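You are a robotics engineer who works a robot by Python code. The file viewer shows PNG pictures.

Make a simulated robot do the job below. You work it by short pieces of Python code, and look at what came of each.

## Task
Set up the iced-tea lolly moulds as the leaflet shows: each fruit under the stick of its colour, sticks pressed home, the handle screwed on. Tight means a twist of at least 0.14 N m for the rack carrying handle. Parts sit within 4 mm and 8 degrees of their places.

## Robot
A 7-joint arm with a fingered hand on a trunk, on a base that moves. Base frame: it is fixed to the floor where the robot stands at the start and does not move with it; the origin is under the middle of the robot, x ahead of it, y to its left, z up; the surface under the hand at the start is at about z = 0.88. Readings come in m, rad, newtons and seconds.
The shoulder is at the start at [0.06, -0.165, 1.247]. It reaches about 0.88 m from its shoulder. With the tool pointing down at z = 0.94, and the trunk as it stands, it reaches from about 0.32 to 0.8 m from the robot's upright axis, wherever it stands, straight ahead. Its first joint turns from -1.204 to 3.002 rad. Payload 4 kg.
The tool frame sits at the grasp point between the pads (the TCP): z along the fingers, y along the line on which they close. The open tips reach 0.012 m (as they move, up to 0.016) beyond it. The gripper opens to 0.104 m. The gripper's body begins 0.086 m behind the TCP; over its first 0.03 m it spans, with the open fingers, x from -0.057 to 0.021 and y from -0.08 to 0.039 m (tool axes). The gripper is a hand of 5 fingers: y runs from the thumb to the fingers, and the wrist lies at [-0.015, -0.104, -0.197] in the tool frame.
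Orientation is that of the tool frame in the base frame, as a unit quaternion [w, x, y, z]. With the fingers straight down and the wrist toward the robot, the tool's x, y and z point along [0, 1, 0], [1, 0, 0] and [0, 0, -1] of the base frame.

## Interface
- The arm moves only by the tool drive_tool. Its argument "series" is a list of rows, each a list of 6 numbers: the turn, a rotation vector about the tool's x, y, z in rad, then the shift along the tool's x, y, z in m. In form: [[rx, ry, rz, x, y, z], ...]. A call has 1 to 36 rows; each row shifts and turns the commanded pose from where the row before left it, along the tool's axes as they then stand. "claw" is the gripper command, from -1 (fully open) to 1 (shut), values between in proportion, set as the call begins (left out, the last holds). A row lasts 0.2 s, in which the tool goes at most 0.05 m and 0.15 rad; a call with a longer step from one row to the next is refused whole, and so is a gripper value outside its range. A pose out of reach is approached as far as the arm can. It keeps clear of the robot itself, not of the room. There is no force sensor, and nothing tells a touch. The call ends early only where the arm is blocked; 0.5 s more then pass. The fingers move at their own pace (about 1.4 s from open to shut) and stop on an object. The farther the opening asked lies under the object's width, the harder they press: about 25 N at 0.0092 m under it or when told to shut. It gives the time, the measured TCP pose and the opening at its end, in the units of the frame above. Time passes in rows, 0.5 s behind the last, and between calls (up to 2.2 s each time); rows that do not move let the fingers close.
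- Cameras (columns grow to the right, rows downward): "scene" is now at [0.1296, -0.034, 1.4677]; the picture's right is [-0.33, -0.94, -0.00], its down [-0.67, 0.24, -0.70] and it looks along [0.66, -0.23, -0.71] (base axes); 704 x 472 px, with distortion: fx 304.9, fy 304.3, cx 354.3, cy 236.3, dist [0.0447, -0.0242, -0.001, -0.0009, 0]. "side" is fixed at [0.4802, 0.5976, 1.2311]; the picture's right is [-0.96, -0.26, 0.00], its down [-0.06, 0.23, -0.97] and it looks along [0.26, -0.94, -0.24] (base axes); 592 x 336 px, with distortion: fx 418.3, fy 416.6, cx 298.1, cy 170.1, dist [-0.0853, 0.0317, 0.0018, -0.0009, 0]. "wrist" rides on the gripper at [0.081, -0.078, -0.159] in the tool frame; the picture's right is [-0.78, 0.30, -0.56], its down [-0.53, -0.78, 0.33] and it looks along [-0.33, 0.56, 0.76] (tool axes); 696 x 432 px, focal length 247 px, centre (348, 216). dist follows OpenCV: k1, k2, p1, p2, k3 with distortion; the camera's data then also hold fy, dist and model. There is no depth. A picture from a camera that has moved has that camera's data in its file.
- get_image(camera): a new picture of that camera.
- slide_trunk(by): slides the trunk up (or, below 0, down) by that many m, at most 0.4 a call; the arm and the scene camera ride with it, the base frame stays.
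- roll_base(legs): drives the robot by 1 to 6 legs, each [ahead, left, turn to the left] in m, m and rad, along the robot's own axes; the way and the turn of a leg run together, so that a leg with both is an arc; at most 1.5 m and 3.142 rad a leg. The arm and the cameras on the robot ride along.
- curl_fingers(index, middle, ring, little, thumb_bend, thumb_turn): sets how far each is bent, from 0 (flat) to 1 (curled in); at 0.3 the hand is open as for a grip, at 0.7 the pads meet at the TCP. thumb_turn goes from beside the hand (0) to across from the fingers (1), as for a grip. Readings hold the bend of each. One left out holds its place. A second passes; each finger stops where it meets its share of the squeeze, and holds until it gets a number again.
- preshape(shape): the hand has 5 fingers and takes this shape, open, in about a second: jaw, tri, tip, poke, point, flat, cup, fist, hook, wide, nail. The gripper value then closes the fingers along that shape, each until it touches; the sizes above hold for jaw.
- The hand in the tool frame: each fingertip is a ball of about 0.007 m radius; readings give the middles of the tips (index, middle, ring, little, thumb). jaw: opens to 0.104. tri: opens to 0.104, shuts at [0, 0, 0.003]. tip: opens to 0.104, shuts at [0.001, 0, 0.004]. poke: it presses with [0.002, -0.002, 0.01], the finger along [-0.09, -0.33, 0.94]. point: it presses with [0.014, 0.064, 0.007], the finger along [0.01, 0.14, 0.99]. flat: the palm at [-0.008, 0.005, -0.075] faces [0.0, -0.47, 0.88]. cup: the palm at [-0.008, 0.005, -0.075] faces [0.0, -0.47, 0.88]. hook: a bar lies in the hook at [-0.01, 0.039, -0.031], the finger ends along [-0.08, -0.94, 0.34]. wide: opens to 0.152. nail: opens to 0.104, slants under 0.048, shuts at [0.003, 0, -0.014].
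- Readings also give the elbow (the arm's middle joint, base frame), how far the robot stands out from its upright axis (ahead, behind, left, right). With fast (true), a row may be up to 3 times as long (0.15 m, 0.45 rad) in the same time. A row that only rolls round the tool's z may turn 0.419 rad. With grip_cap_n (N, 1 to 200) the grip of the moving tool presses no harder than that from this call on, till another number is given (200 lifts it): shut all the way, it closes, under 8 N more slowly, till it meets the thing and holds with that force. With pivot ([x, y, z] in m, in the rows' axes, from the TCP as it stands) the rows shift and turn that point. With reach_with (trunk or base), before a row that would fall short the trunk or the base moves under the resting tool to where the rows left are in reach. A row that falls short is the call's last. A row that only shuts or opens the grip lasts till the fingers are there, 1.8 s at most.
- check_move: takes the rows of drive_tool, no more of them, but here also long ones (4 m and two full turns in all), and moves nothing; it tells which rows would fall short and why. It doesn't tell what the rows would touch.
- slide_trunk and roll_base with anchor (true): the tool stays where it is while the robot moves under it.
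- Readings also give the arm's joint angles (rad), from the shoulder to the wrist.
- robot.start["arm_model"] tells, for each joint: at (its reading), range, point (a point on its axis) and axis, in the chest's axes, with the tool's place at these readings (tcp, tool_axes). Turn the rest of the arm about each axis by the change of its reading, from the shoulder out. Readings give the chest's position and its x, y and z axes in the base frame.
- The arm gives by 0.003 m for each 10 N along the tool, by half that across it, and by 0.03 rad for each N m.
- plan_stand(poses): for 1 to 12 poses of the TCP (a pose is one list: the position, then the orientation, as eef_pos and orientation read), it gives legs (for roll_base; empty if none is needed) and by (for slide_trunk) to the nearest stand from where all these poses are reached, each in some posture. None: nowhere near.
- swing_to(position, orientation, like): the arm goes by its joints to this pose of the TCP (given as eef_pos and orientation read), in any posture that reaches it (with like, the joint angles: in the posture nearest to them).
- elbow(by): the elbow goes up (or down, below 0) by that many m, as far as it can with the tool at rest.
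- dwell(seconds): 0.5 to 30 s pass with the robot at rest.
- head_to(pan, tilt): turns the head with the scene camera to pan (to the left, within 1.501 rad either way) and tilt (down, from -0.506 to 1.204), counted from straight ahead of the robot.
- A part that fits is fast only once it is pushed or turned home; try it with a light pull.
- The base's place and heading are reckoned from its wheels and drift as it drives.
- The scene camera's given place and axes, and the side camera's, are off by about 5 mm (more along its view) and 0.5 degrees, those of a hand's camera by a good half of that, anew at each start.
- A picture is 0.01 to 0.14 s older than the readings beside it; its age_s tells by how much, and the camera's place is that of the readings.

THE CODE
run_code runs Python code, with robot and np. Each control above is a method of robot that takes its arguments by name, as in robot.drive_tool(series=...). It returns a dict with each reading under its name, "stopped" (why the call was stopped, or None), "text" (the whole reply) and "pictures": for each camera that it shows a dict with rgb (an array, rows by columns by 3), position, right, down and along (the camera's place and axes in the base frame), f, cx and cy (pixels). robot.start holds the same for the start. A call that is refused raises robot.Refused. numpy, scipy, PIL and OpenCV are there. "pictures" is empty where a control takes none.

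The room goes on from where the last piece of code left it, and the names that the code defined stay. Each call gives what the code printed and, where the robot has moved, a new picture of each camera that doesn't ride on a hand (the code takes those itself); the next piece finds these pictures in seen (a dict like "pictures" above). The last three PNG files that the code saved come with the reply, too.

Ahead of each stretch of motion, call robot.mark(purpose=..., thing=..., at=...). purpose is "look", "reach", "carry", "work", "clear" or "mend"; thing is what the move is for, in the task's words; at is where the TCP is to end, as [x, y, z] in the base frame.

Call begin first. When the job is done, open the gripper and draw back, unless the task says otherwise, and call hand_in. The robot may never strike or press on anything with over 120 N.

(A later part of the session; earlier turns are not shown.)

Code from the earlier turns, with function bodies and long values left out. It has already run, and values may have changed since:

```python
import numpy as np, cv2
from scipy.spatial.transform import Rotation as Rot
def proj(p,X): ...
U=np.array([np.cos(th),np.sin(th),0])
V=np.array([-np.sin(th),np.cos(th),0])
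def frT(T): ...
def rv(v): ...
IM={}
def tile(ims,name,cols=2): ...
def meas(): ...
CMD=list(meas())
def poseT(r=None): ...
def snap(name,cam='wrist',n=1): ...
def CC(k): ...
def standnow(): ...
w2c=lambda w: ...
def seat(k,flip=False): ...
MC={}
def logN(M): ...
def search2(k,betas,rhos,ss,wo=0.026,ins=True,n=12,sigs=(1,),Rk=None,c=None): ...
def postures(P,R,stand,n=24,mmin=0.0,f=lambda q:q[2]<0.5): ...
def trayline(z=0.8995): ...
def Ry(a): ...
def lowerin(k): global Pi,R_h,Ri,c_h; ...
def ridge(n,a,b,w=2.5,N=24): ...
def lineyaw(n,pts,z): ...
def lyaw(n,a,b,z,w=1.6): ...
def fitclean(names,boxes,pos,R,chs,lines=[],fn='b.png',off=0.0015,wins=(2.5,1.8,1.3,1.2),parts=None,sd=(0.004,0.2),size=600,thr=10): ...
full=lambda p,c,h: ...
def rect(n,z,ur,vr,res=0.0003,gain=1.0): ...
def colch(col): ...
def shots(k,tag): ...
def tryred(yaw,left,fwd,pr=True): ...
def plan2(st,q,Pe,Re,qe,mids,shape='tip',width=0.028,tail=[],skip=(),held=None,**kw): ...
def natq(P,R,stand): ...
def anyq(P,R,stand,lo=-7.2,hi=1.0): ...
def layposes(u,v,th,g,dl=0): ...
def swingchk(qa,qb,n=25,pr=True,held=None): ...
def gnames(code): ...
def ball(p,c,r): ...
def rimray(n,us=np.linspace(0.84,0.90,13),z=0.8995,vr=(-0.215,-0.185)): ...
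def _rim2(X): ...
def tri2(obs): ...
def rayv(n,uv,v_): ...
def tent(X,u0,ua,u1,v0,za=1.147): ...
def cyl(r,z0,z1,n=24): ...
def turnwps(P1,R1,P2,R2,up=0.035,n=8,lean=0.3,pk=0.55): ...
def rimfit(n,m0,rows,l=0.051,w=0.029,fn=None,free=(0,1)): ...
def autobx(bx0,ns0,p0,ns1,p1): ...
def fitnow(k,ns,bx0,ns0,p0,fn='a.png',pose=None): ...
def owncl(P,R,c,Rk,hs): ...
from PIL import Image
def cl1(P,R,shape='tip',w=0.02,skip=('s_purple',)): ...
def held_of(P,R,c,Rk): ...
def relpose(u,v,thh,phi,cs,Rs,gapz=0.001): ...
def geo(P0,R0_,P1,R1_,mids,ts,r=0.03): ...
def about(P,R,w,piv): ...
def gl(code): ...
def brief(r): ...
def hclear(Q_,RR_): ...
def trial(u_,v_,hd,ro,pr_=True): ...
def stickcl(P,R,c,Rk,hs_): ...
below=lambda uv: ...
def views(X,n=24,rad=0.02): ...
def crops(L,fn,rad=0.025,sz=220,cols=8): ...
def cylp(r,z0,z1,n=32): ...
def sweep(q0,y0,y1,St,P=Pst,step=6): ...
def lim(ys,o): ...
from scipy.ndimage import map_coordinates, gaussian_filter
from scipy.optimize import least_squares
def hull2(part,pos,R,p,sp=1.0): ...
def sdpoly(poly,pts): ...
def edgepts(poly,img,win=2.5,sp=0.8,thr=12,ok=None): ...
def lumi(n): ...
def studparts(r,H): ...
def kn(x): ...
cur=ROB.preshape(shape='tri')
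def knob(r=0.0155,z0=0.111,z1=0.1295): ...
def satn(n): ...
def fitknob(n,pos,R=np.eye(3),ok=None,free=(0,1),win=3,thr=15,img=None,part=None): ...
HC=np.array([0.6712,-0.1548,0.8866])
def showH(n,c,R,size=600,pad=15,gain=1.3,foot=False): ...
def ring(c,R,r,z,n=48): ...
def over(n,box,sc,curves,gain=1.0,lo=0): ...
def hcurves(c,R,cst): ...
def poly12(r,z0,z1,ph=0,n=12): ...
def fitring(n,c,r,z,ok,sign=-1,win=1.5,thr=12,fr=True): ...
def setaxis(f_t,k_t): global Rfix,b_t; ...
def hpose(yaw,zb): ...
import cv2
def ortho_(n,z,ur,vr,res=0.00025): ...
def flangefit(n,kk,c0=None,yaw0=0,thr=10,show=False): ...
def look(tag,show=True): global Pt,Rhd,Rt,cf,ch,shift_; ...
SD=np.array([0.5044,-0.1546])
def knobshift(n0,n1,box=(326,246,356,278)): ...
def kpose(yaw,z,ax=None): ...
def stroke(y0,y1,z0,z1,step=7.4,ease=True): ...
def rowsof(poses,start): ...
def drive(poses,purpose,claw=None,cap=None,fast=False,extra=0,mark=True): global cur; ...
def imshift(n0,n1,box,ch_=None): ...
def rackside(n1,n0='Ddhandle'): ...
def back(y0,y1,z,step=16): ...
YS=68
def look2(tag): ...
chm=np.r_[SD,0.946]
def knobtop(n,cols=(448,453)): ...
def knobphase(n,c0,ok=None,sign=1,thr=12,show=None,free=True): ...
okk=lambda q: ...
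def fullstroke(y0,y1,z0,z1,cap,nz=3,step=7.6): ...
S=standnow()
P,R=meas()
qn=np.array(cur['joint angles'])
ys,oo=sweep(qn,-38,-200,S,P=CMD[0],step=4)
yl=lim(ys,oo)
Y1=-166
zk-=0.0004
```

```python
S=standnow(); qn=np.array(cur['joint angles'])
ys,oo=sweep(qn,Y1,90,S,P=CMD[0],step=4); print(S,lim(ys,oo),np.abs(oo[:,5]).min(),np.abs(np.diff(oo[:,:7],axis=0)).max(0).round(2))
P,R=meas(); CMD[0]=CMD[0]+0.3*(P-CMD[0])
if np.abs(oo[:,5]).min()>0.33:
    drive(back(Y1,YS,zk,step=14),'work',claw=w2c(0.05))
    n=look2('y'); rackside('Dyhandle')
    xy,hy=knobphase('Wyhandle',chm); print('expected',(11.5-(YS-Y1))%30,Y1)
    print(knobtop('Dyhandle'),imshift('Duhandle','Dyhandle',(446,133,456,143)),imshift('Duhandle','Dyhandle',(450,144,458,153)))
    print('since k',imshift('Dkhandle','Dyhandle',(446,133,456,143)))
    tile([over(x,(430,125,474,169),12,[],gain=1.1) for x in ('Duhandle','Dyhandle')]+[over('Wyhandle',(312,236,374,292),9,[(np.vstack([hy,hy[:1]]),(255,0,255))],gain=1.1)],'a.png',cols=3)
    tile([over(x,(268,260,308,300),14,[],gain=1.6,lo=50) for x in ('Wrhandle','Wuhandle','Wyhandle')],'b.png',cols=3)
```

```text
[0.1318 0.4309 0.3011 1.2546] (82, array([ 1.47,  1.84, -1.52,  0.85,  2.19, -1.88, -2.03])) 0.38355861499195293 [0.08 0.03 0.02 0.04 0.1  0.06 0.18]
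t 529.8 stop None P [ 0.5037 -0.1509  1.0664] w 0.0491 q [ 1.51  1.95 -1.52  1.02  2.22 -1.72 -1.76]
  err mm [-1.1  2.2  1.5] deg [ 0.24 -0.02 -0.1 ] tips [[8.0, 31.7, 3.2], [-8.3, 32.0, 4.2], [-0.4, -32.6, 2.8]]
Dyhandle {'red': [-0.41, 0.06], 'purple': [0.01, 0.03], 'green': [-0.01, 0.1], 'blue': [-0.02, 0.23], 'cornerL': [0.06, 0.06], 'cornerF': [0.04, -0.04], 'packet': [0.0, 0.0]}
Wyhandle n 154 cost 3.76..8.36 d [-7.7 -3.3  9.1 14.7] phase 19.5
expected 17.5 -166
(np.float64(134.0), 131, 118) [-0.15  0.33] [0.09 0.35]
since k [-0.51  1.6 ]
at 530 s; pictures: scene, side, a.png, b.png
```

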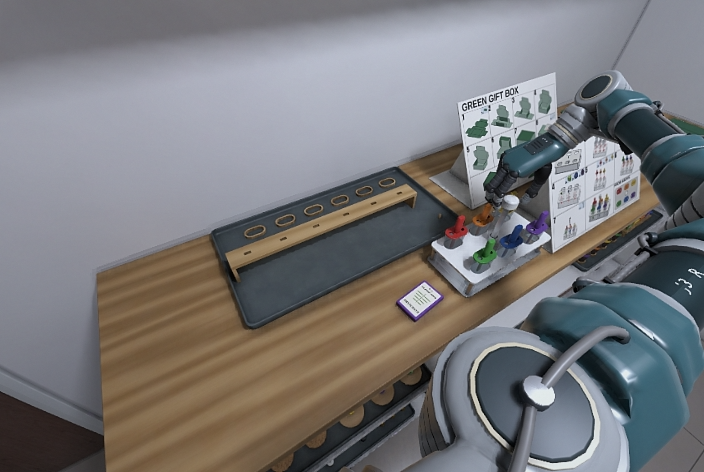

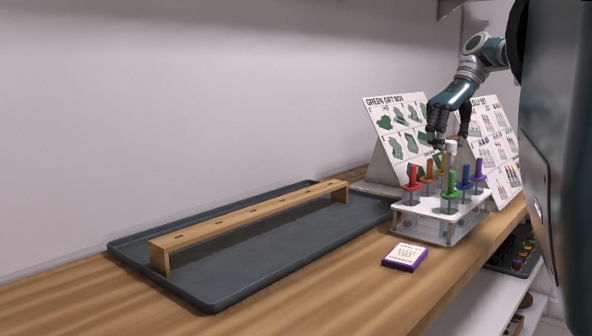

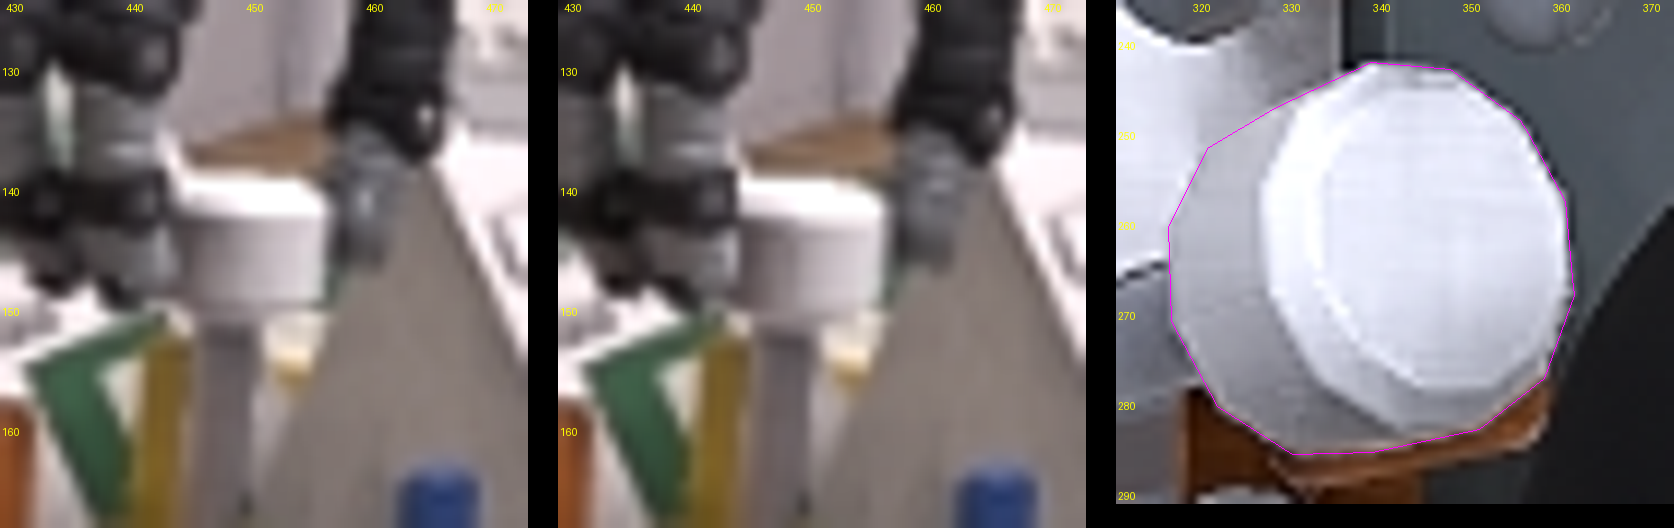

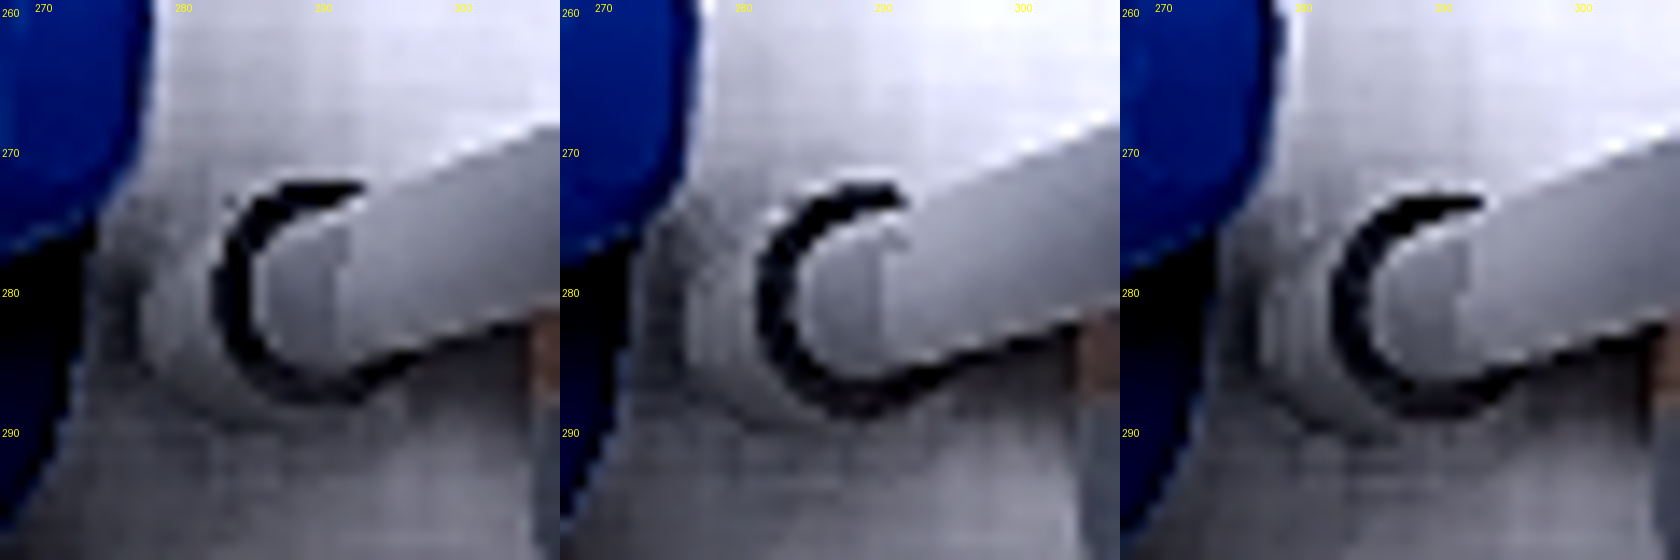

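```python
def topz(n,c,cols):
    p=CC(n); hp=hull2(knob(0.0155,0.111,0.1295),c,np.eye(3),p); img=gaussian_filter(p['rgb'][...,2].astype(float),0.3)
    E=edgepts(hp,img,win=2.5,thr=10,ok=lambda q:cols[0]<q[0]<cols[1] and q[1]<hp[:,1].min()+1.5,sp=0.4)
    return round(float(np.median(sdpoly(hp,E))),2),len(E)
print('tray',topz('Dppurple',HC,(377,385)),'now',topz('Dyhandle',np.r_[SD,0.9436],(446,453)),'k',topz('Dkhandle',np.r_[SD,0.9436],(446,453)))
S=standnow(); qn=np.array(cur['joint angles'])
ys,oo=sweep(qn,YS,-200,S,P=CMD[0],step=4); yl=lim(ys,oo); print(yl,np.abs(oo[:,5]).min())
P,R=meas(); CMD[0]=CMD[0]+0.5*(P-CMD[0])
fullstroke(YS,-38,zk,zk-0.0005,9); zk-=0.0005
n=look2('z'); rackside('Dzhandle','Dwhandle')
tile([over(x,(312,230,374,292),10,[],gain=1.6,lo=0) for x in ('Wihandle','Wwhandle','Wzhandle')],'a.png',cols=3)
```

```text
tray (0.1, 20) now (0.3, 17) k (2.3, 12)
(-184, array([ 0.19,  1.88, -0.73,  1.13,  1.91, -1.88,  2.84])) 0.39570028417328673
t 534.6 stop None P [ 0.5059 -0.1548  1.0657] w 0.0217 q [ 0.69  2.39 -1.43  1.84  1.63 -0.37  0.69]
  err mm [ 0.7 -0.   1.8] deg [ 0.04 -0.1   0.03] tips [[9.1, 15.8, 3.4], [-8.6, 17.2, 3.8], [0.1, -21.7, 2.8]]
Dzhandle {'red': [-0.01, -0.02], 'purple': [-0.02, 0.01], 'green': [0.01, 0.14], 'blue': [-0.01, 0.01], 'cornerL': [-0.01, -0.02], 'cornerF': [-0.03, 0.02], 'packet': [-0.09, -0.0]}
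at 535 s; pictures: scene, side, a.png
```

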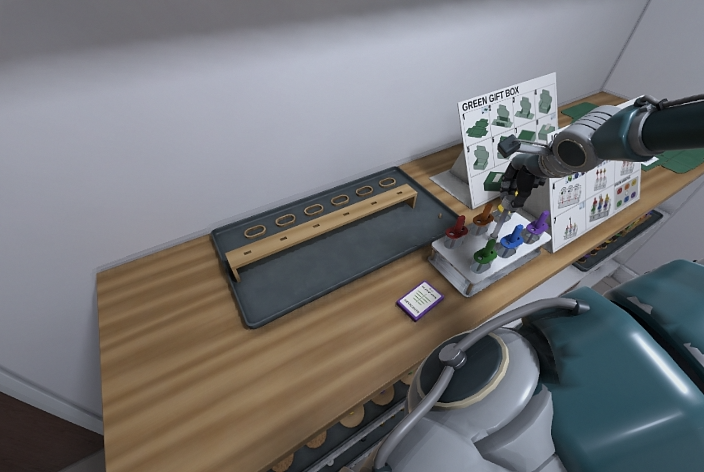

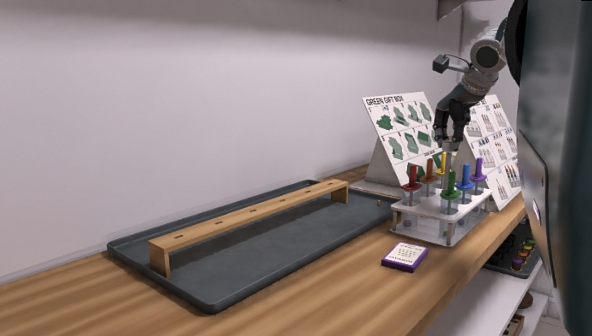

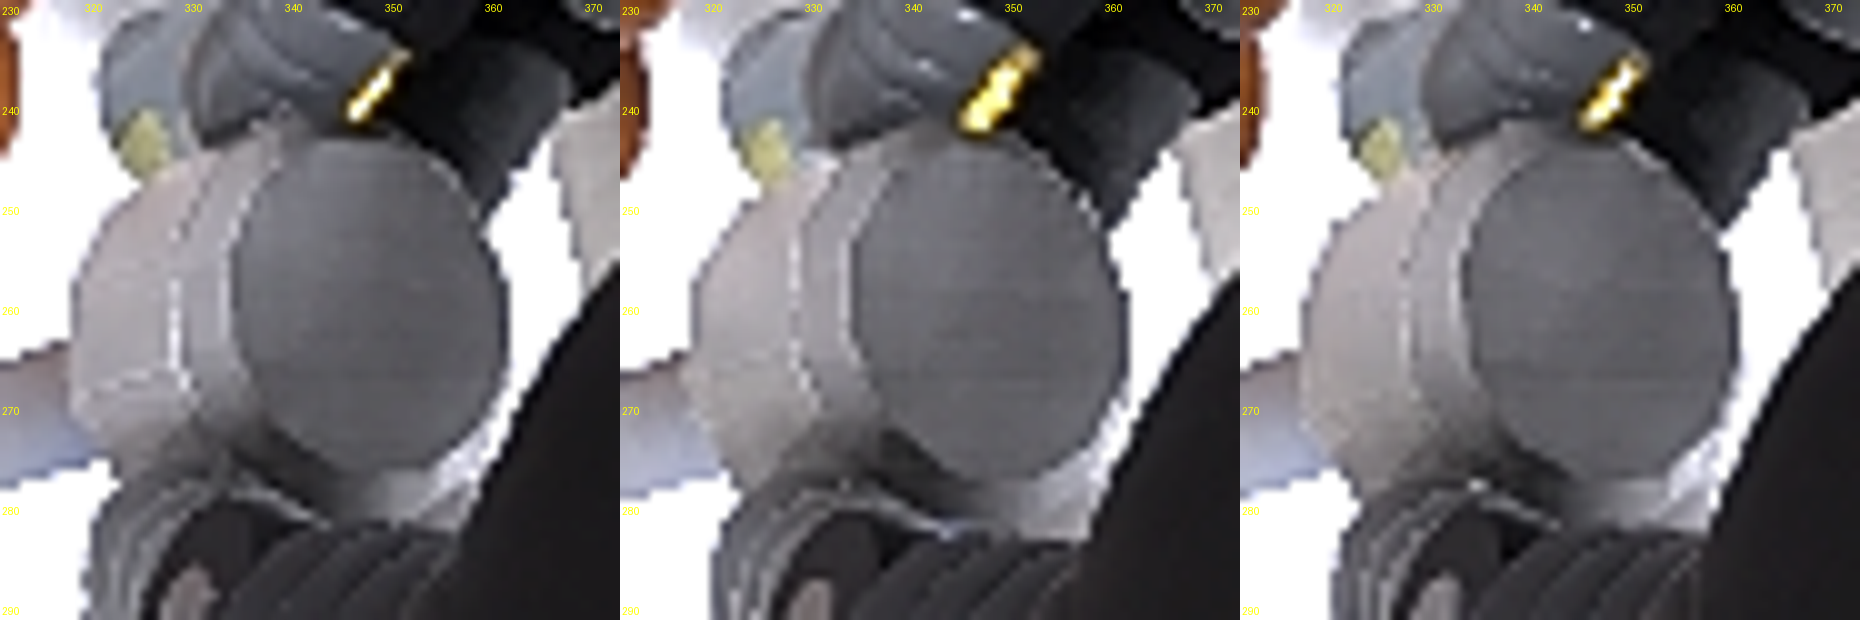

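```python
drive(stroke(-38,-103,zk,zk-0.0002),'work'); zk-=0.0002
n=look2('aa'); rackside('Daahandle','Dzhandle')
tile([over(x,(312,230,374,292),10,[],gain=1.6,lo=0) for x in ('Wyhandle','Wzhandle','Waahandle')],'a.png',cols=3)
for kk in ('red','orange','yellow','green','blue','purple'):
    r=flangefit('Waahandle',kk)
    if r: print(kk,((r[0]-seat(kk)[0])*1000).round(1),np.round(r[1:],2))
```

```text
t 537.0 stop None P [ 0.5055 -0.1559  1.0644] w 0.0216 q [ 0.38  2.26 -1.09  1.82  1.43 -1.1   2.04]
  err mm [ 0.8 -0.6  1.2] deg [-0.38 -0.11  0.38] tips [[9.1, 15.8, 3.4], [-7.9, 19.5, 4.4], [-2.7, -22.3, 3.6]]
Daahandle {'red': [0.37, 0.1], 'purple': [-0.04, 0.02], 'green': [0.63, -0.75], 'blue': [-0.06, 0.03], 'cornerL': [0.07, 0.09], 'cornerF': [-0.1, 0.15], 'packet': [0.41, -0.47]}
red [0.2 1.  0. ] [ -4.46 230.     0.2 ]
orange [-2.2  0.7  0. ] [  2.04 165.     0.22]
yellow [-3.6 -1.   0. ] [  5.43 131.     0.23]
green [-0.7  2.   0. ] [ -0.17 142.     0.24]
blue [-0.1  4.4  0. ] [ 9.47 54.    0.12]
purple [-2.9 -1.5  0. ] [ 0.99 35.    0.1 ]
at 537 s; pictures: scene, side, a.png
```

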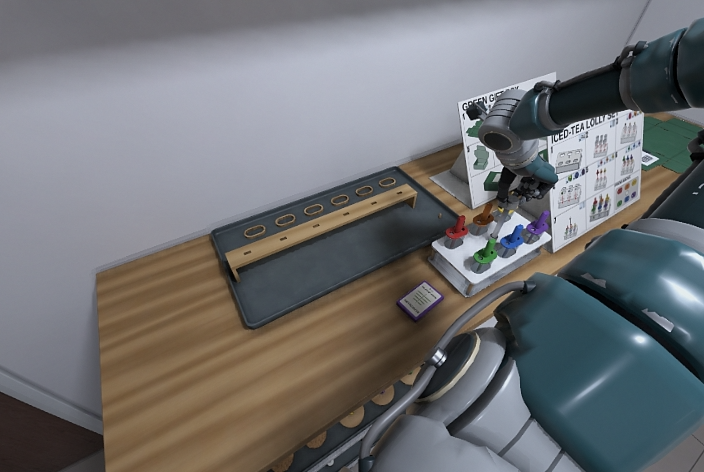

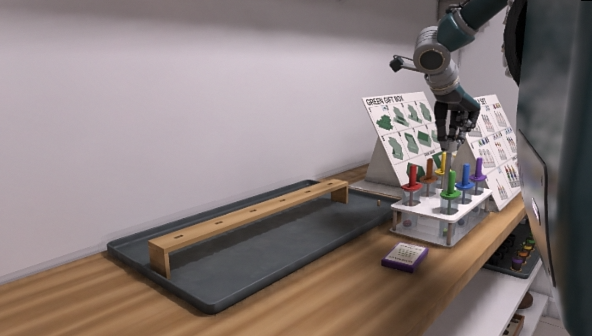

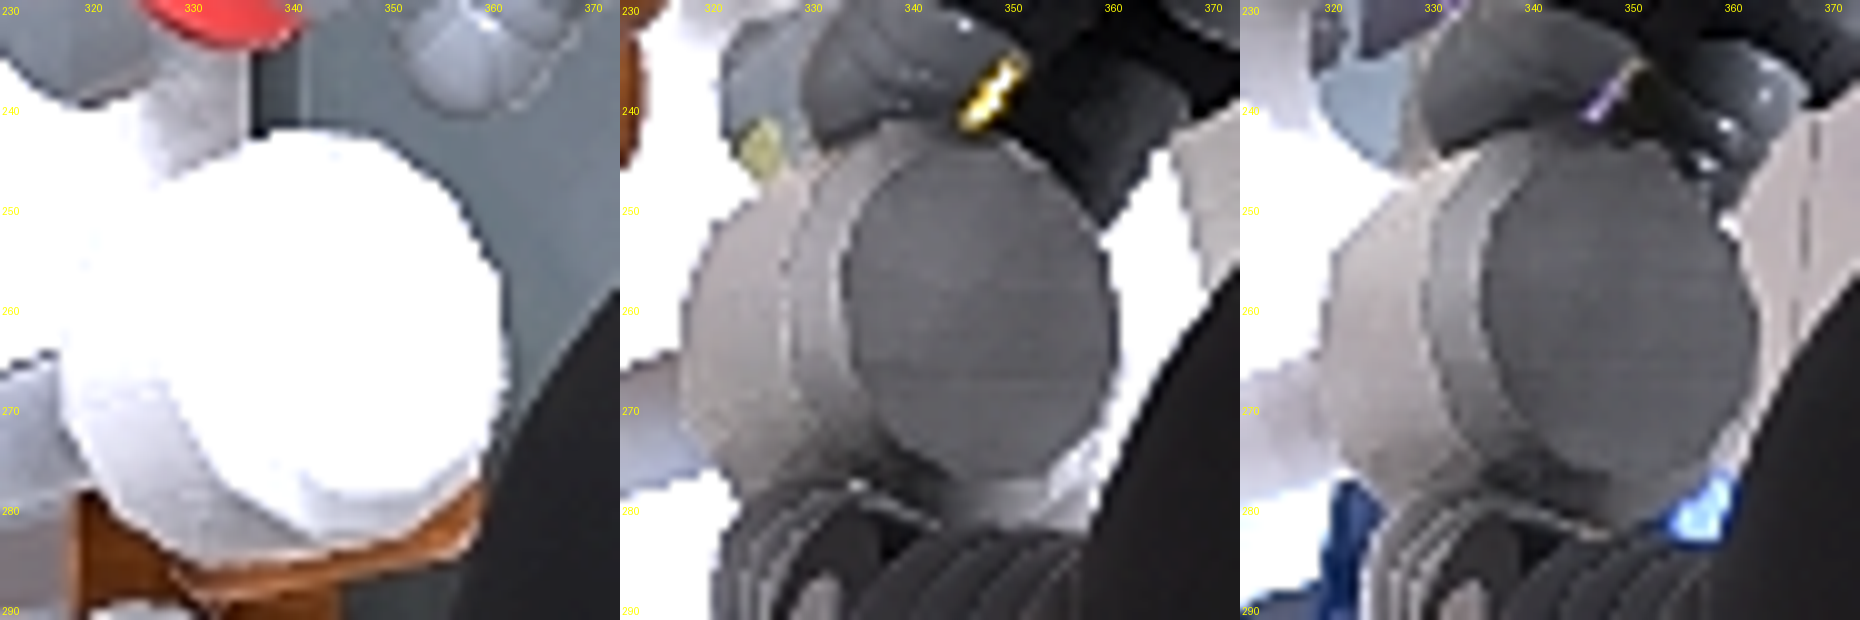

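```python
def kphase2(n,z0=0.9436):
    p=CC(n); img=lumi(n); c0=np.r_[SD,z0]
    Pt,Rt=IM[n]['pose']; c0=np.r_[(Pt+Rt@[-0.0005,-0.001,0])[:2],z0]
    def part(ph,r): return np.vstack([poly12(r,0.111,0.1265,ph),poly12(r-0.0028,0.1300,0.1300,ph)])
    hp=hull2(knob(0.0158),c0,np.eye(3),p)
    okk=lambda q:(q[0]<327 and q[1]<277) or (q[0]>356 and 252<q[1]<281)
    best=None
    E=[]
    for sg in (1,-1):
        E.append(edgepts(hp,sg*img,win=2.8,thr=12,ok=okk,sp=0.5))
    E=np.vstack(E)
    out=[]
    for ph in np.radians(np.arange(0,30,1.5)):
        o=least_squares(lambda x:np.r_[sdpoly(hull2(part(ph,x[3]),c0+x[:3],np.eye(3),p),E),x[2]/0.002,(x[3]-0.016)/0.0005],[0,0,0,0.016],x_scale=0.001,loss='cauchy',f_scale=0.3)
        out.append((o.cost,np.degrees(ph),o.x))
    c=np.array([o[0] for o in out]); b=out[c.argmin()]
    print(n,len(E),'phase %.1f'%b[1],(b[2]*1000).round(1),(c-c.min()).round(1))
    return b[1],hull2(part(np.radians(b[1]),b[2][3]),c0+b[2][:3],np.eye(3),p)
res_=[kphase2(n) for n in ('Wyhandle','Wzhandle','Waahandle')]
print('no-slip: z',(19.5-106)%30,'aa',(19.5-171)%30)
tile([over(x,(312,230,374,292),10,[(np.vstack([r[1],r[1][:1]]),(255,0,255))],gain=g_,lo=0) for x,r,g_ in zip(('Wyhandle','Wzhandle','Waahandle'),res_,(1,1.6,1.6))],'a.png',cols=3)
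print(cur['bend'])
```

```text
Wyhandle 131 phase 18.0 [-0.7 -2.2  0.2 16. ] [2.3 2.5 2.6 2.6 2.5 2.3 2.  1.7 1.3 0.9 0.5 0.2 0.  0.  0.2 0.5 1.  1.4 1.8 2.1]
Wzhandle 152 phase 7.5 [-1.3  1.2  0.1 16. ] [0.6 0.4 0.3 0.2 0.1 0.  0.  0.2 0.4 0.6 0.7 0.8 0.9 0.9 1.  1.  1.  1.  0.9 0.8]
Waahandle 157 phase 13.5 [-0.7  1.5  0.  16. ] [1.4 1.4 1.3 1.2 1.  0.7 0.5 0.3 0.1 0.  0.  0.1 0.3 0.4 0.6 0.8 1.  1.2 1.3 1.4]
no-slip: z 3.5 aa 28.5
[0.63, 0.61, 1.0, 1.0, 0.61, 1.0]
at 537 s; pictures: a.png
```

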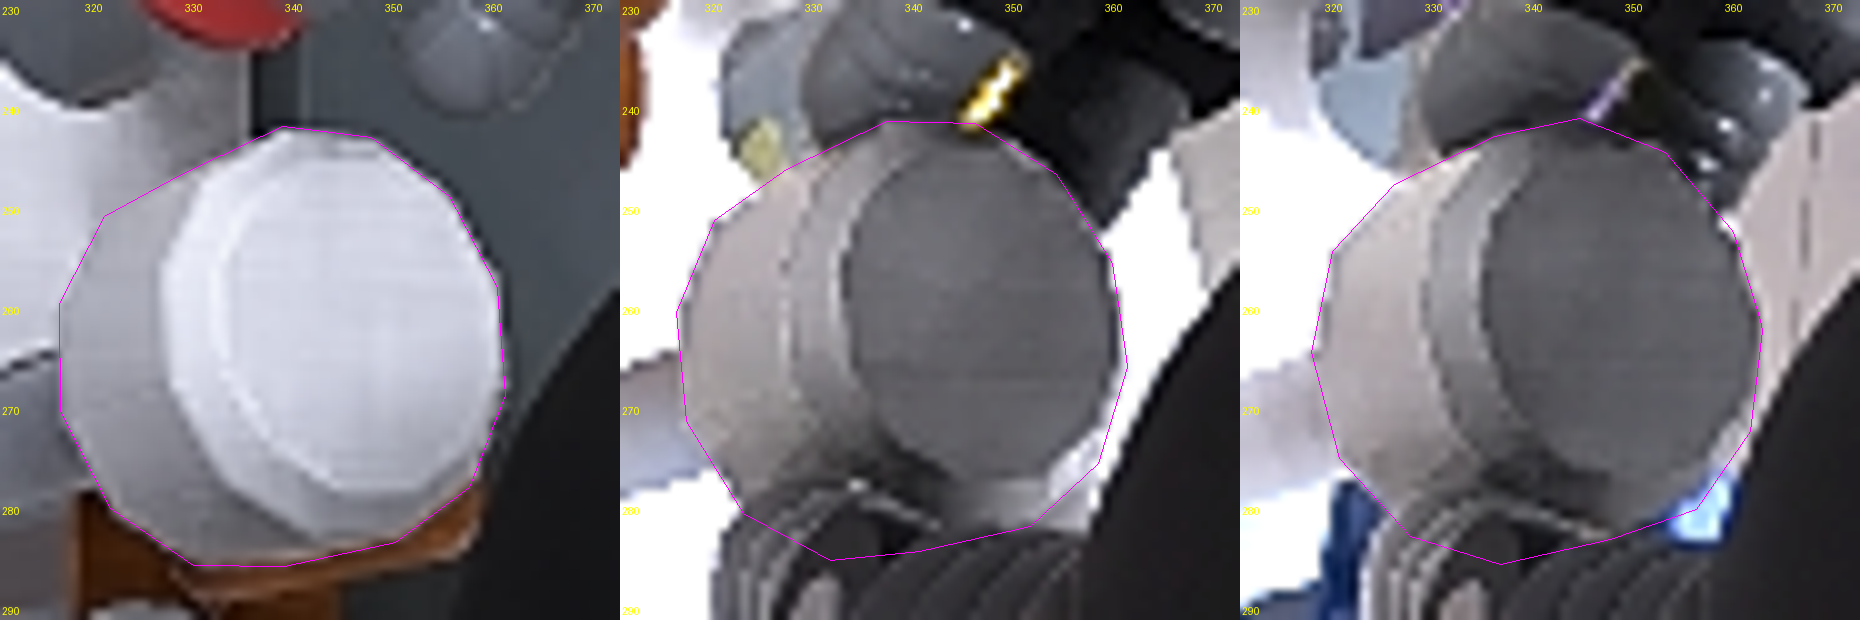

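```python
ps=[(CMD[0].copy(),CMD[1].copy())]*2+stroke(-103,-121,zk,zk-0.0001,step=3.6)
drive(ps,'work',claw=1,cap=15)
n=look2('ab'); rackside('Dabhandle','Daahandle')
r_=kphase2('Wabhandle'); print('no-slip',(13.5-18)%30)
tile([over(x,(312,230,374,292),10,[(np.vstack([r[1],r[1][:1]]),(255,0,255))],gain=1.6,lo=0) for x,r in zip(('Waahandle','Wabhandle'),(res_[2],r_))],'a.png',cols=2)
for kk in ('red','orange','yellow','green'):
    r=flangefit('Wabhandle',kk)
    if r: print(kk,((r[0]-seat(kk)[0])*1000).round(1),np.round(r[1:],2))
```

```text
t 539.1 stop None P [ 0.5069 -0.1575  1.0652] w 0.0211 q [ 0.3   2.2  -1.    1.71  1.57 -1.29  2.22]
  err mm [ 2.4 -2.7  1.9] deg [-0.38 -0.36  0.52] tips [[9.2, 14.1, 3.1], [-6.8, 19.9, 4.8], [-2.2, -20.0, 2.0]]
Dabhandle {'red': [0.62, -0.68], 'purple': [1.62, 0.41], 'green': [0.54, 0.18], 'blue': [1.1, 0.28], 'cornerL': [0.28, -0.09], 'cornerF': [0.03, 0.18], 'packet': [-0.01, 0.0]}
Wabhandle 63 phase 6.0 [-1.2 -0.   0.1 17.3] [0.5 0.4 0.2 0.1 0.  0.  0.1 0.3 0.4 0.6 0.7 0.9 1.  1.1 1.1 1.  0.9 0.8 0.7 0.6]
no-slip 25.5
red [-1.4  0.7  0. ] [ -4.89 204.     0.23]
orange [-4.7  0.3  0. ] [  0.91 167.     0.17]
yellow [-7.3 -1.3  0. ] [  4.76 141.     0.22]
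green [-2.4  2.8  0. ] [ -1.09 147.     0.2 ]
at 539 s; pictures: scene, side, a.png
```

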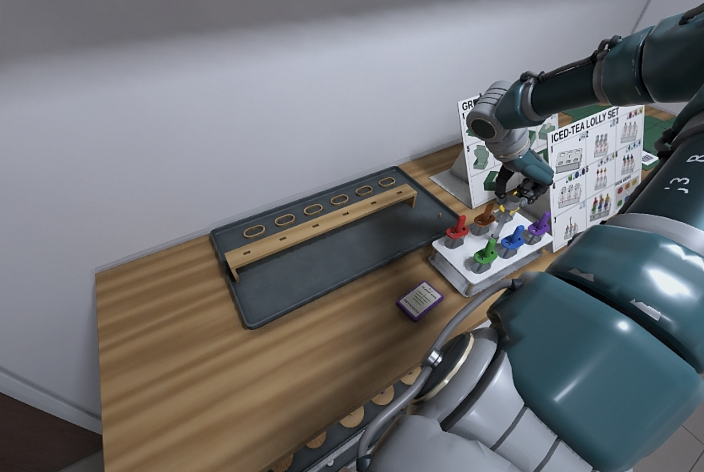

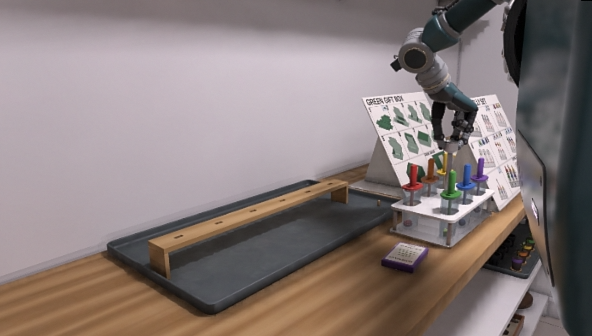

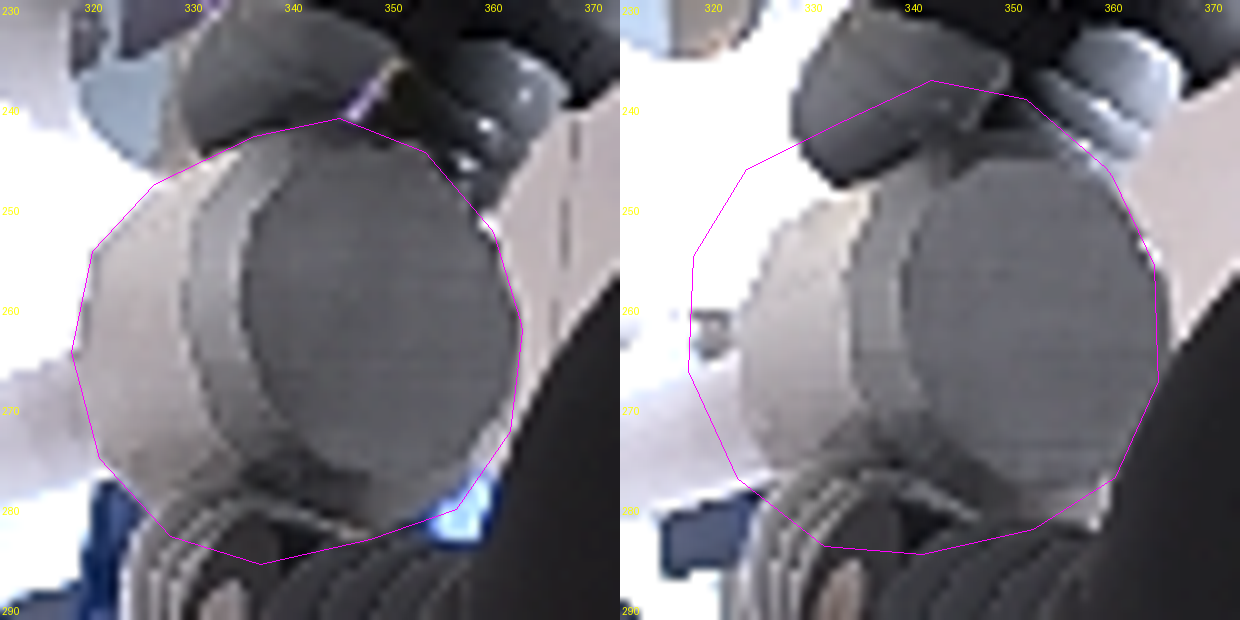

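```python
snap('Wload','wrist',8); q_load=np.array(cur['joint angles']); pose_load=poseT(cur)
drive([(CMD[0].copy(),CMD[1].copy())]*2,'clear',claw=w2c(0.052))
snap('Wfree','wrist',8); snap('Dfree','side',8); snap('Sfree','scene',4)
print(np.array(cur['joint angles'])-q_load, np.degrees(Rot.from_matrix(poseT(cur)[1]@pose_load[1].T).as_rotvec()),(poseT(cur)[0]-pose_load[0])*1000)
rackside('Dfree','Dabhandle')
Image.fromarray(IM['Wload']['rgb']).resize((1392,864),Image.LANCZOS).save('a.png'); Image.fromarray(IM['Wfree']['rgb']).resize((1392,864),Image.LANCZOS).save('b.png')
```

```text
t 541.8 stop None P [ 0.5035 -0.1538  1.0651] w 0.0518 q [ 0.3   2.2  -1.    1.71  1.58 -1.3   2.21]
  err mm [-0.3  1.   1.2] deg [ 0.15 -0.05  0.02] tips [[8.7, 33.3, 3.7], [-8.3, 33.3, 4.2], [0.3, -34.1, 2.4]]
[ 0.002 -0.004 -0.001 -0.005  0.012 -0.007 -0.005] [ 0.5844  0.1993 -0.4098] [-3.4704  3.6819 -0.1   ]
Dfree {'red': [0.06, 0.11], 'purple': [0.25, 0.02], 'green': [0.03, 0.01], 'blue': [0.11, -0.09], 'cornerL': [0.11, -0.09], 'cornerF': [0.01, 0.03], 'packet': [-0.03, 0.0]}
at 542 s; pictures: scene, side, a.png, b.png
```

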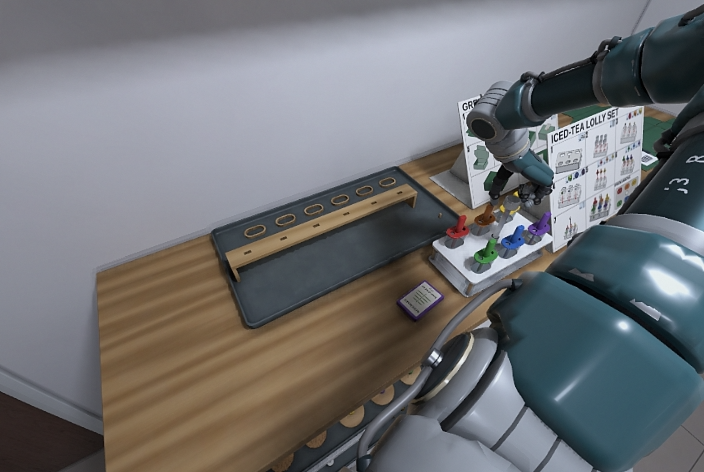

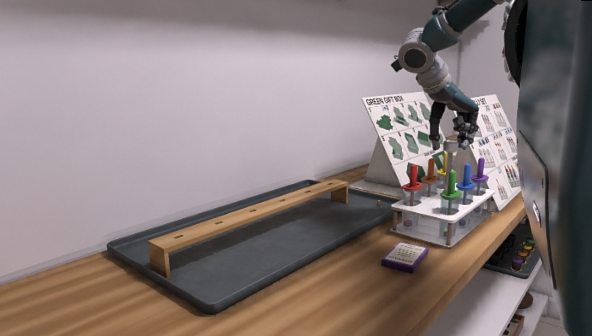

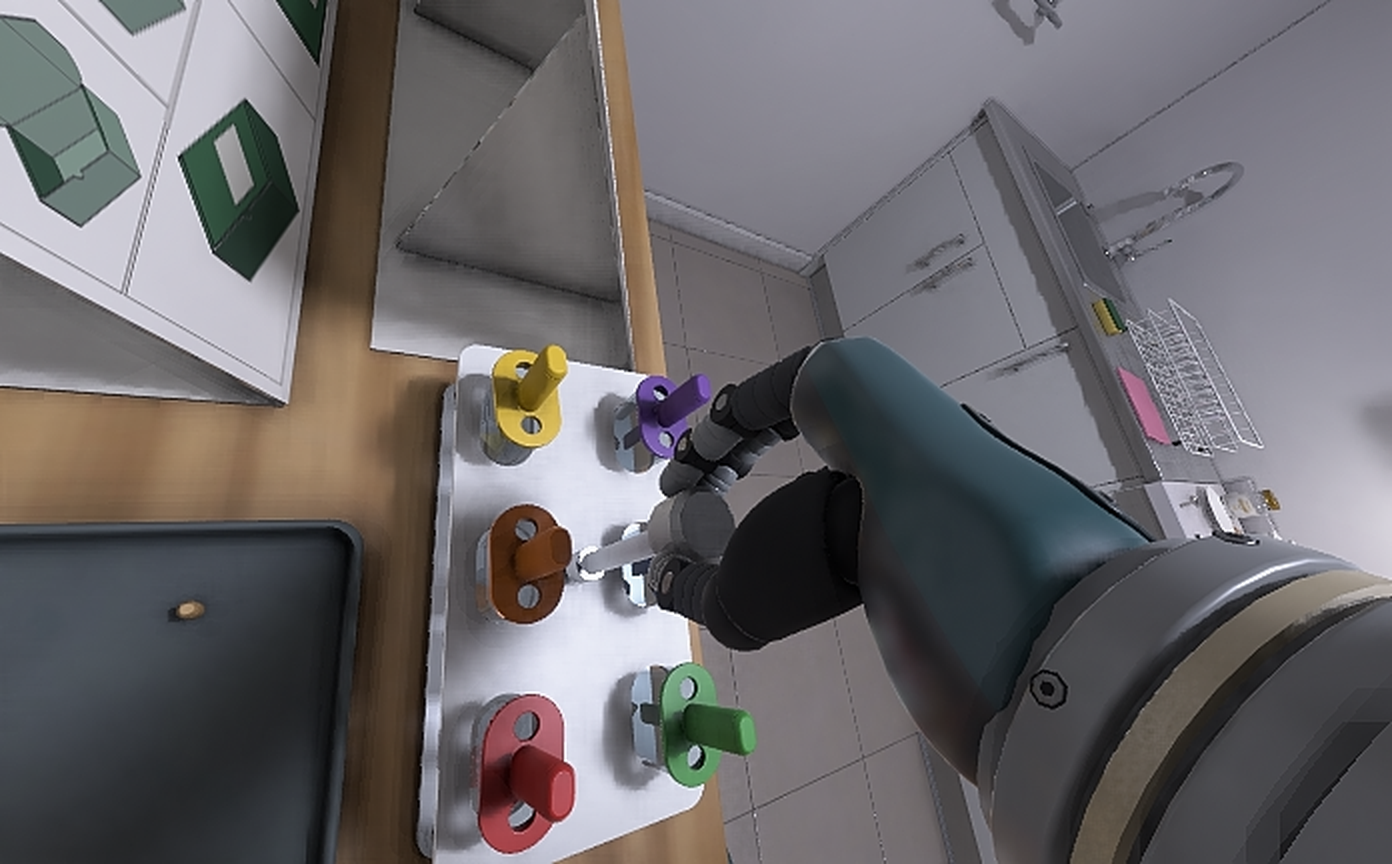

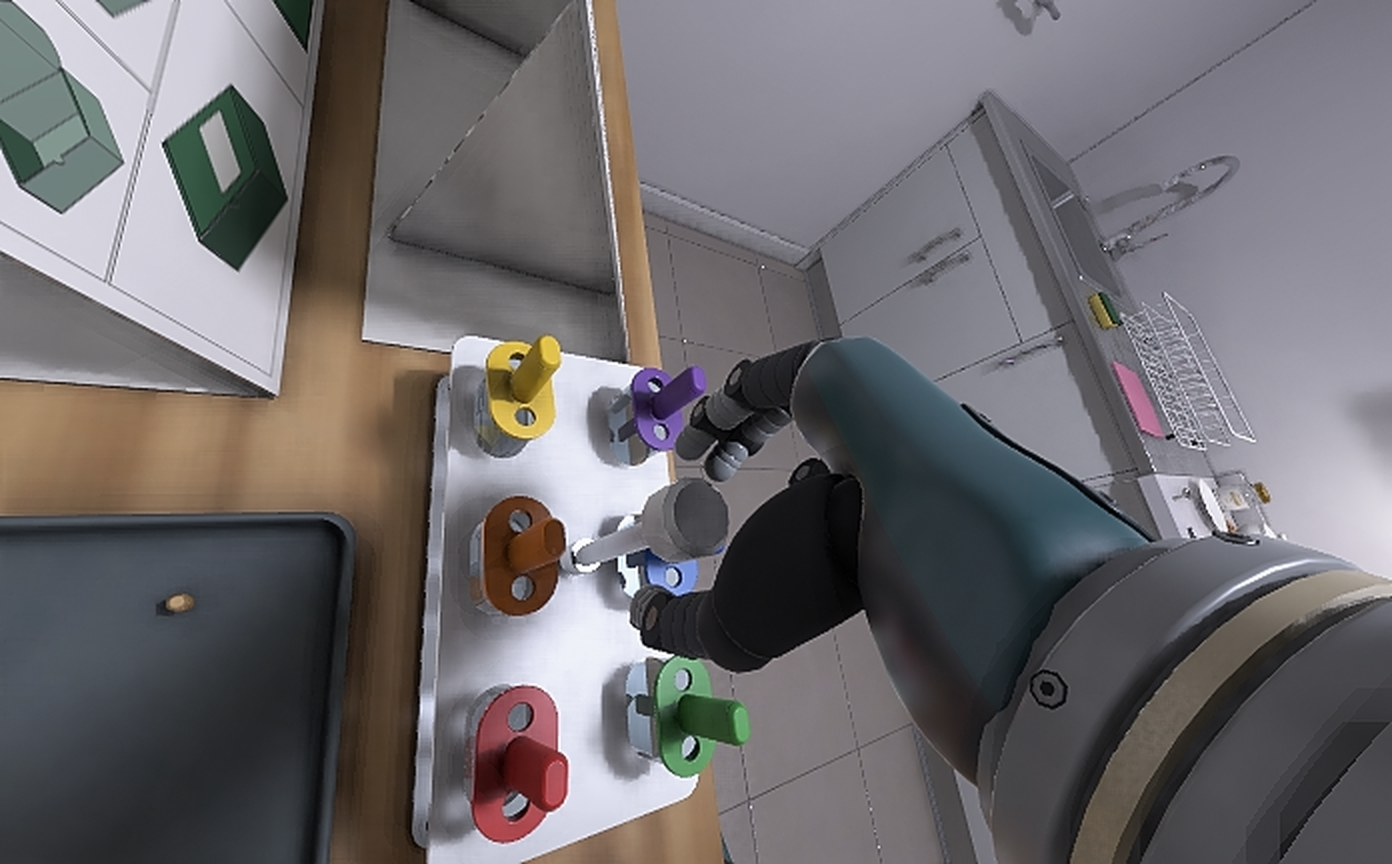

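```python
def delta_pose(n0,n1):
    p=CC(n0); A=cv2.cvtColor(IM[n0]['rgb'].astype(np.uint8),cv2.COLOR_RGB2GRAY); B=cv2.cvtColor(IM[n1]['rgb'].astype(np.uint8),cv2.COLOR_RGB2GRAY)
    A=cv2.GaussianBlur(A,(0,0),0.8); B=cv2.GaussianBlur(B,(0,0),0.8)
    Cm=np.array([p['right'],p['down'],p['along']]).T; o=np.array(p['position'])
    regs={'far':[(490,10),(680,10),(680,255),(590,255),(480,180),(470,120)],'farcab':[(415,125),(480,70),(500,150),(460,175),(430,160)],
          'counter':[(20,255),(185,255),(185,330),(20,330)],'base':[(180,165),(225,165),(225,180),(180,180)],'gl':[(5,10),(160,10),(150,205),(5,200)],'rack':[(235,165),(290,165),(290,425),(230,425)],'rack2':[(320,325),(385,325),(385,400),(320,400)]}
    X=[];U1=[];lab=[]
    for nm,poly in regs.items():
        m=np.zeros_like(A); cv2.fillPoly(m,[np.array(poly)],255)
        pts=cv2.goodFeaturesToTrack(A,60,0.03,5,mask=m)
        if pts is None: continue
        q,st_,_=cv2.calcOpticalFlowPyrLK(A,B,pts,None,winSize=(13,13),maxLevel=2); bk,s2,_=cv2.calcOpticalFlowPyrLK(B,A,q,None,winSize=(13,13),maxLevel=2)
        ok=(st_[:,0]>0)&(np.linalg.norm(bk-pts,axis=2)[:,0]<0.15)
        for a,b_ in zip(pts[ok,0],q[ok,0]):
            r=np.array([(a[0]-p['cx'])/p['f'],(a[1]-p['cy'])/p['f'],1]); d=Cm@r
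            if nm.startswith('far'): s=2.2/np.linalg.norm(d)
            elif nm in('counter','base'): s=(0.888-o[2])/d[2]
            elif nm=='gl': continue
            else: continue
            X.append(r*s);U1.append(b_);lab.append(nm)
    X=np.array(X);U1=np.array(U1); lab=np.array(lab)
    def f(x):
        Y=(X-x[3:])@rv(x[:3]); return np.r_[Y[:,0]/Y[:,2]*p['f']+p['cx']-U1[:,0],Y[:,1]/Y[:,2]*p['f']+p['cy']-U1[:,1]]
    r=least_squares(f,np.zeros(6),loss='soft_l1',f_scale=0.15,x_scale=[0.01]*3+[0.003]*3)
    cov=np.linalg.inv(r.jac.T@r.jac)*0.15**2
    TB=np.array([U,V,[0,0,1.]])
    w=TB@Cm@r.x[:3]; t=TB@Cm@r.x[3:]
    Pt,Rt=IM[n0]['pose']; tt=t+np.cross(w,Pt-TB@o)
    print({a:int((lab==a).sum()) for a in set(lab)},'med %.2f'%np.median(np.abs(r.fun)),'rot deg',np.degrees(w).round(3),'sd',np.degrees(np.sqrt(np.diag(cov))[:3]).round(3),'tcp mm',(tt*1000).round(2))
    return w,tt
w_,t_=delta_pose('Wload','Wfree')
am=robot.start['arm_model']
def fkJ(q,chest=None):
    R=np.eye(3); t=np.zeros(3); ax=[];pt=[]
    for i in range(7):
        a=R@np.array(am['axis'][i]); p0=R@np.array(am['point'][i])+t; ax.append(a); pt.append(p0)
        Ri_=rv(a*(q[i]-am['at'][i])); t=Ri_@(t-p0)+p0; R=Ri_@R
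    P=R@np.array(am['tcp'])+t; ax=np.array(ax); pt=np.array(pt)
    return P,R,np.vstack([np.cross(ax,P-pt).T,ax.T])
Cch=np.array([U,V,[0,0,1.]])@np.array(cur['chest axes']).T
P_,R_,J=fkJ(q_load); JT=np.vstack([Cch@J[:3],Cch@J[3:]])
dq=np.array(cur['joint angles'])-q_load; print('from joints',(JT@dq)[:3]*1000,np.degrees((JT@dq)[3:]))
print(JT.round(3))
print(fkJ(np.array(am['at']))[2].round(3))
```

```text
{np.str_('farcab'): 17, np.str_('far'): 44, np.str_('base'): 2, np.str_('counter'): 6} med 0.24 rot deg [ 0.491  0.289 -0.553] sd [0.017 0.012 0.015] tcp mm [-2.68  3.42 -0.75]
from joints [-1.32    1.3676 -1.587 ] [ 0.6501  0.2504 -0.5131]
[[ 0.177 -0.08   0.405 -0.076 -0.028  0.216  0.024]
 [ 0.054 -0.247  0.163  0.352  0.182  0.018 -0.028]
 [ 0.123  0.484  0.187 -0.203 -0.087 -0.052  0.01 ]
 [ 0.293 -0.914  0.072  0.551  0.813  0.191 -0.301]
 [-0.956 -0.28  -0.823  0.504 -0.144 -0.849 -0.528]
 [ 0.    -0.294  0.563  0.666 -0.564  0.492 -0.794]]
[[ 0.035 -0.371  0.093  0.056  0.045  0.193  0.012]
 [ 0.001 -0.281  0.034  0.341  0.214 -0.057  0.035]
 [ 0.293  0.164  0.41  -0.076  0.038  0.098  0.009]
 [ 0.    -0.401 -0.342 -0.258  0.914 -0.21   0.602]
 [-1.    -0.004 -0.927  0.25  -0.248 -0.966 -0.007]
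 [ 0.004 -0.916  0.154  0.933  0.32  -0.15  -0.798]]
at 542 s; pictures: none, as the robot has not moved
```

```python
def kphase3(n,px,ok,z0=0.9436,sgs=(1,-1)):
    p=CC(n); img=lumi(n)
    c0=np.r_[SD,z0]
    for it in range(3):
        uv=proj(p,frT(c0+[0,0,0.12])[None])[0]; Jm=np.array([(proj(p,frT(c0+[0,0,0.12]+e*1e-3)[None])[0]-uv)/1e-3 for e in np.eye(3)[:2]]).T
        c0[:2]+=np.linalg.solve(Jm,np.array(px)-uv)
    def part(ph,r): return np.vstack([poly12(r,0.111,0.1265,ph),poly12(r-0.0028,0.1300,0.1300,ph)])
    for win in (2.5,1.5):
        hp=hull2(knob(0.0158),c0,np.eye(3),p)
        E=np.vstack([edgepts(hp,sg*img,win=win,thr=10,ok=ok,sp=0.4) for sg in sgs])
        out=[]
        for ph in np.radians(np.arange(0,30,1.0)):
            o=least_squares(lambda x:np.r_[sdpoly(hull2(part(ph,x[3]),c0+x[:3],np.eye(3),p),E),x[2]/0.001,(x[3]-0.016)/0.0003],[0,0,0,0.016],x_scale=0.001,loss='cauchy',f_scale=0.3)
            out.append((o.cost,np.degrees(ph),o.x))
        c=np.array([o[0] for o in out]); b=out[c.argmin()]; c1=c0+b[2][:3]; c0=np.r_[c1[:2],z0]
    print(n,len(E),'phase %.1f'%b[1],c1.round(4),'contrast %.1f'%(c.max()-c.min()))
    return b[1],hull2(part(np.radians(b[1]),b[2][3]),c1,np.eye(3),p),c1
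rA=kphase3('Waahandle',(340.5,262.5),lambda q:(q[0]<328 and q[1]<277) or (q[0]>356 and 252<q[1]<281))
rL=kphase3('Wload',(345,263),lambda q:(q[0]<334 and 247<q[1]<275) or (q[0]>358 and 250<q[1]<264))
rF=kphase3('Wfree',(342,259.5),lambda q:not(q[0]>358 and q[1]>266))
tile([over(x,(312,230,374,292),10,[(np.vstack([r[1],r[1][:1]]),(255,0,255))],gain=1.5,lo=0) for x,r in zip(('Waahandle','Wload','Wfree'),(rA,rL,rF))],'a.png',cols=3)
tile([over(x,(312,230,374,292),10,[],gain=1.5,lo=0) for x in ('Waahandle','Wload','Wfree')],'b.png',cols=3)
Pt,Rt=IM['Wfree']['pose']; print('knob in tool',(Rt.T@(rF[2]+[0,0,0.12]-Pt)*1000).round(1))
for kk in ('red','orange','yellow','green','purple'):
    r=flangefit('Wfree',kk,MC[kk]+[-0.003,0,0])
    if r: print(kk,((r[0]-seat(kk)[0])*1000).round(1),np.round(r[1:],2))
```

```text
Waahandle 175 phase 15.0 [ 0.5044 -0.1522  0.9436] contrast 1.3
Wload 134 phase 10.0 [ 0.502  -0.152   0.9437] contrast 1.7
Wfree 86 phase 10.0 [ 0.5175 -0.1508  0.9436] contrast 0.9
knob in tool [ 9.5 -9.3  0.3]
red [-0.  -1.5  0. ] [ -4.98 193.     0.25]
orange [-3.7 -1.8  0. ] [  1.42 168.     0.18]
yellow [-6.5 -3.4  0. ] [  5.41 142.     0.2 ]
green [-0.7  0.8  0. ] [ -1.05 142.     0.21]
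purple [-6.6 -1.2  0. ] [ 1.99 88.    0.23]
at 542 s; pictures: a.png, b.png
```

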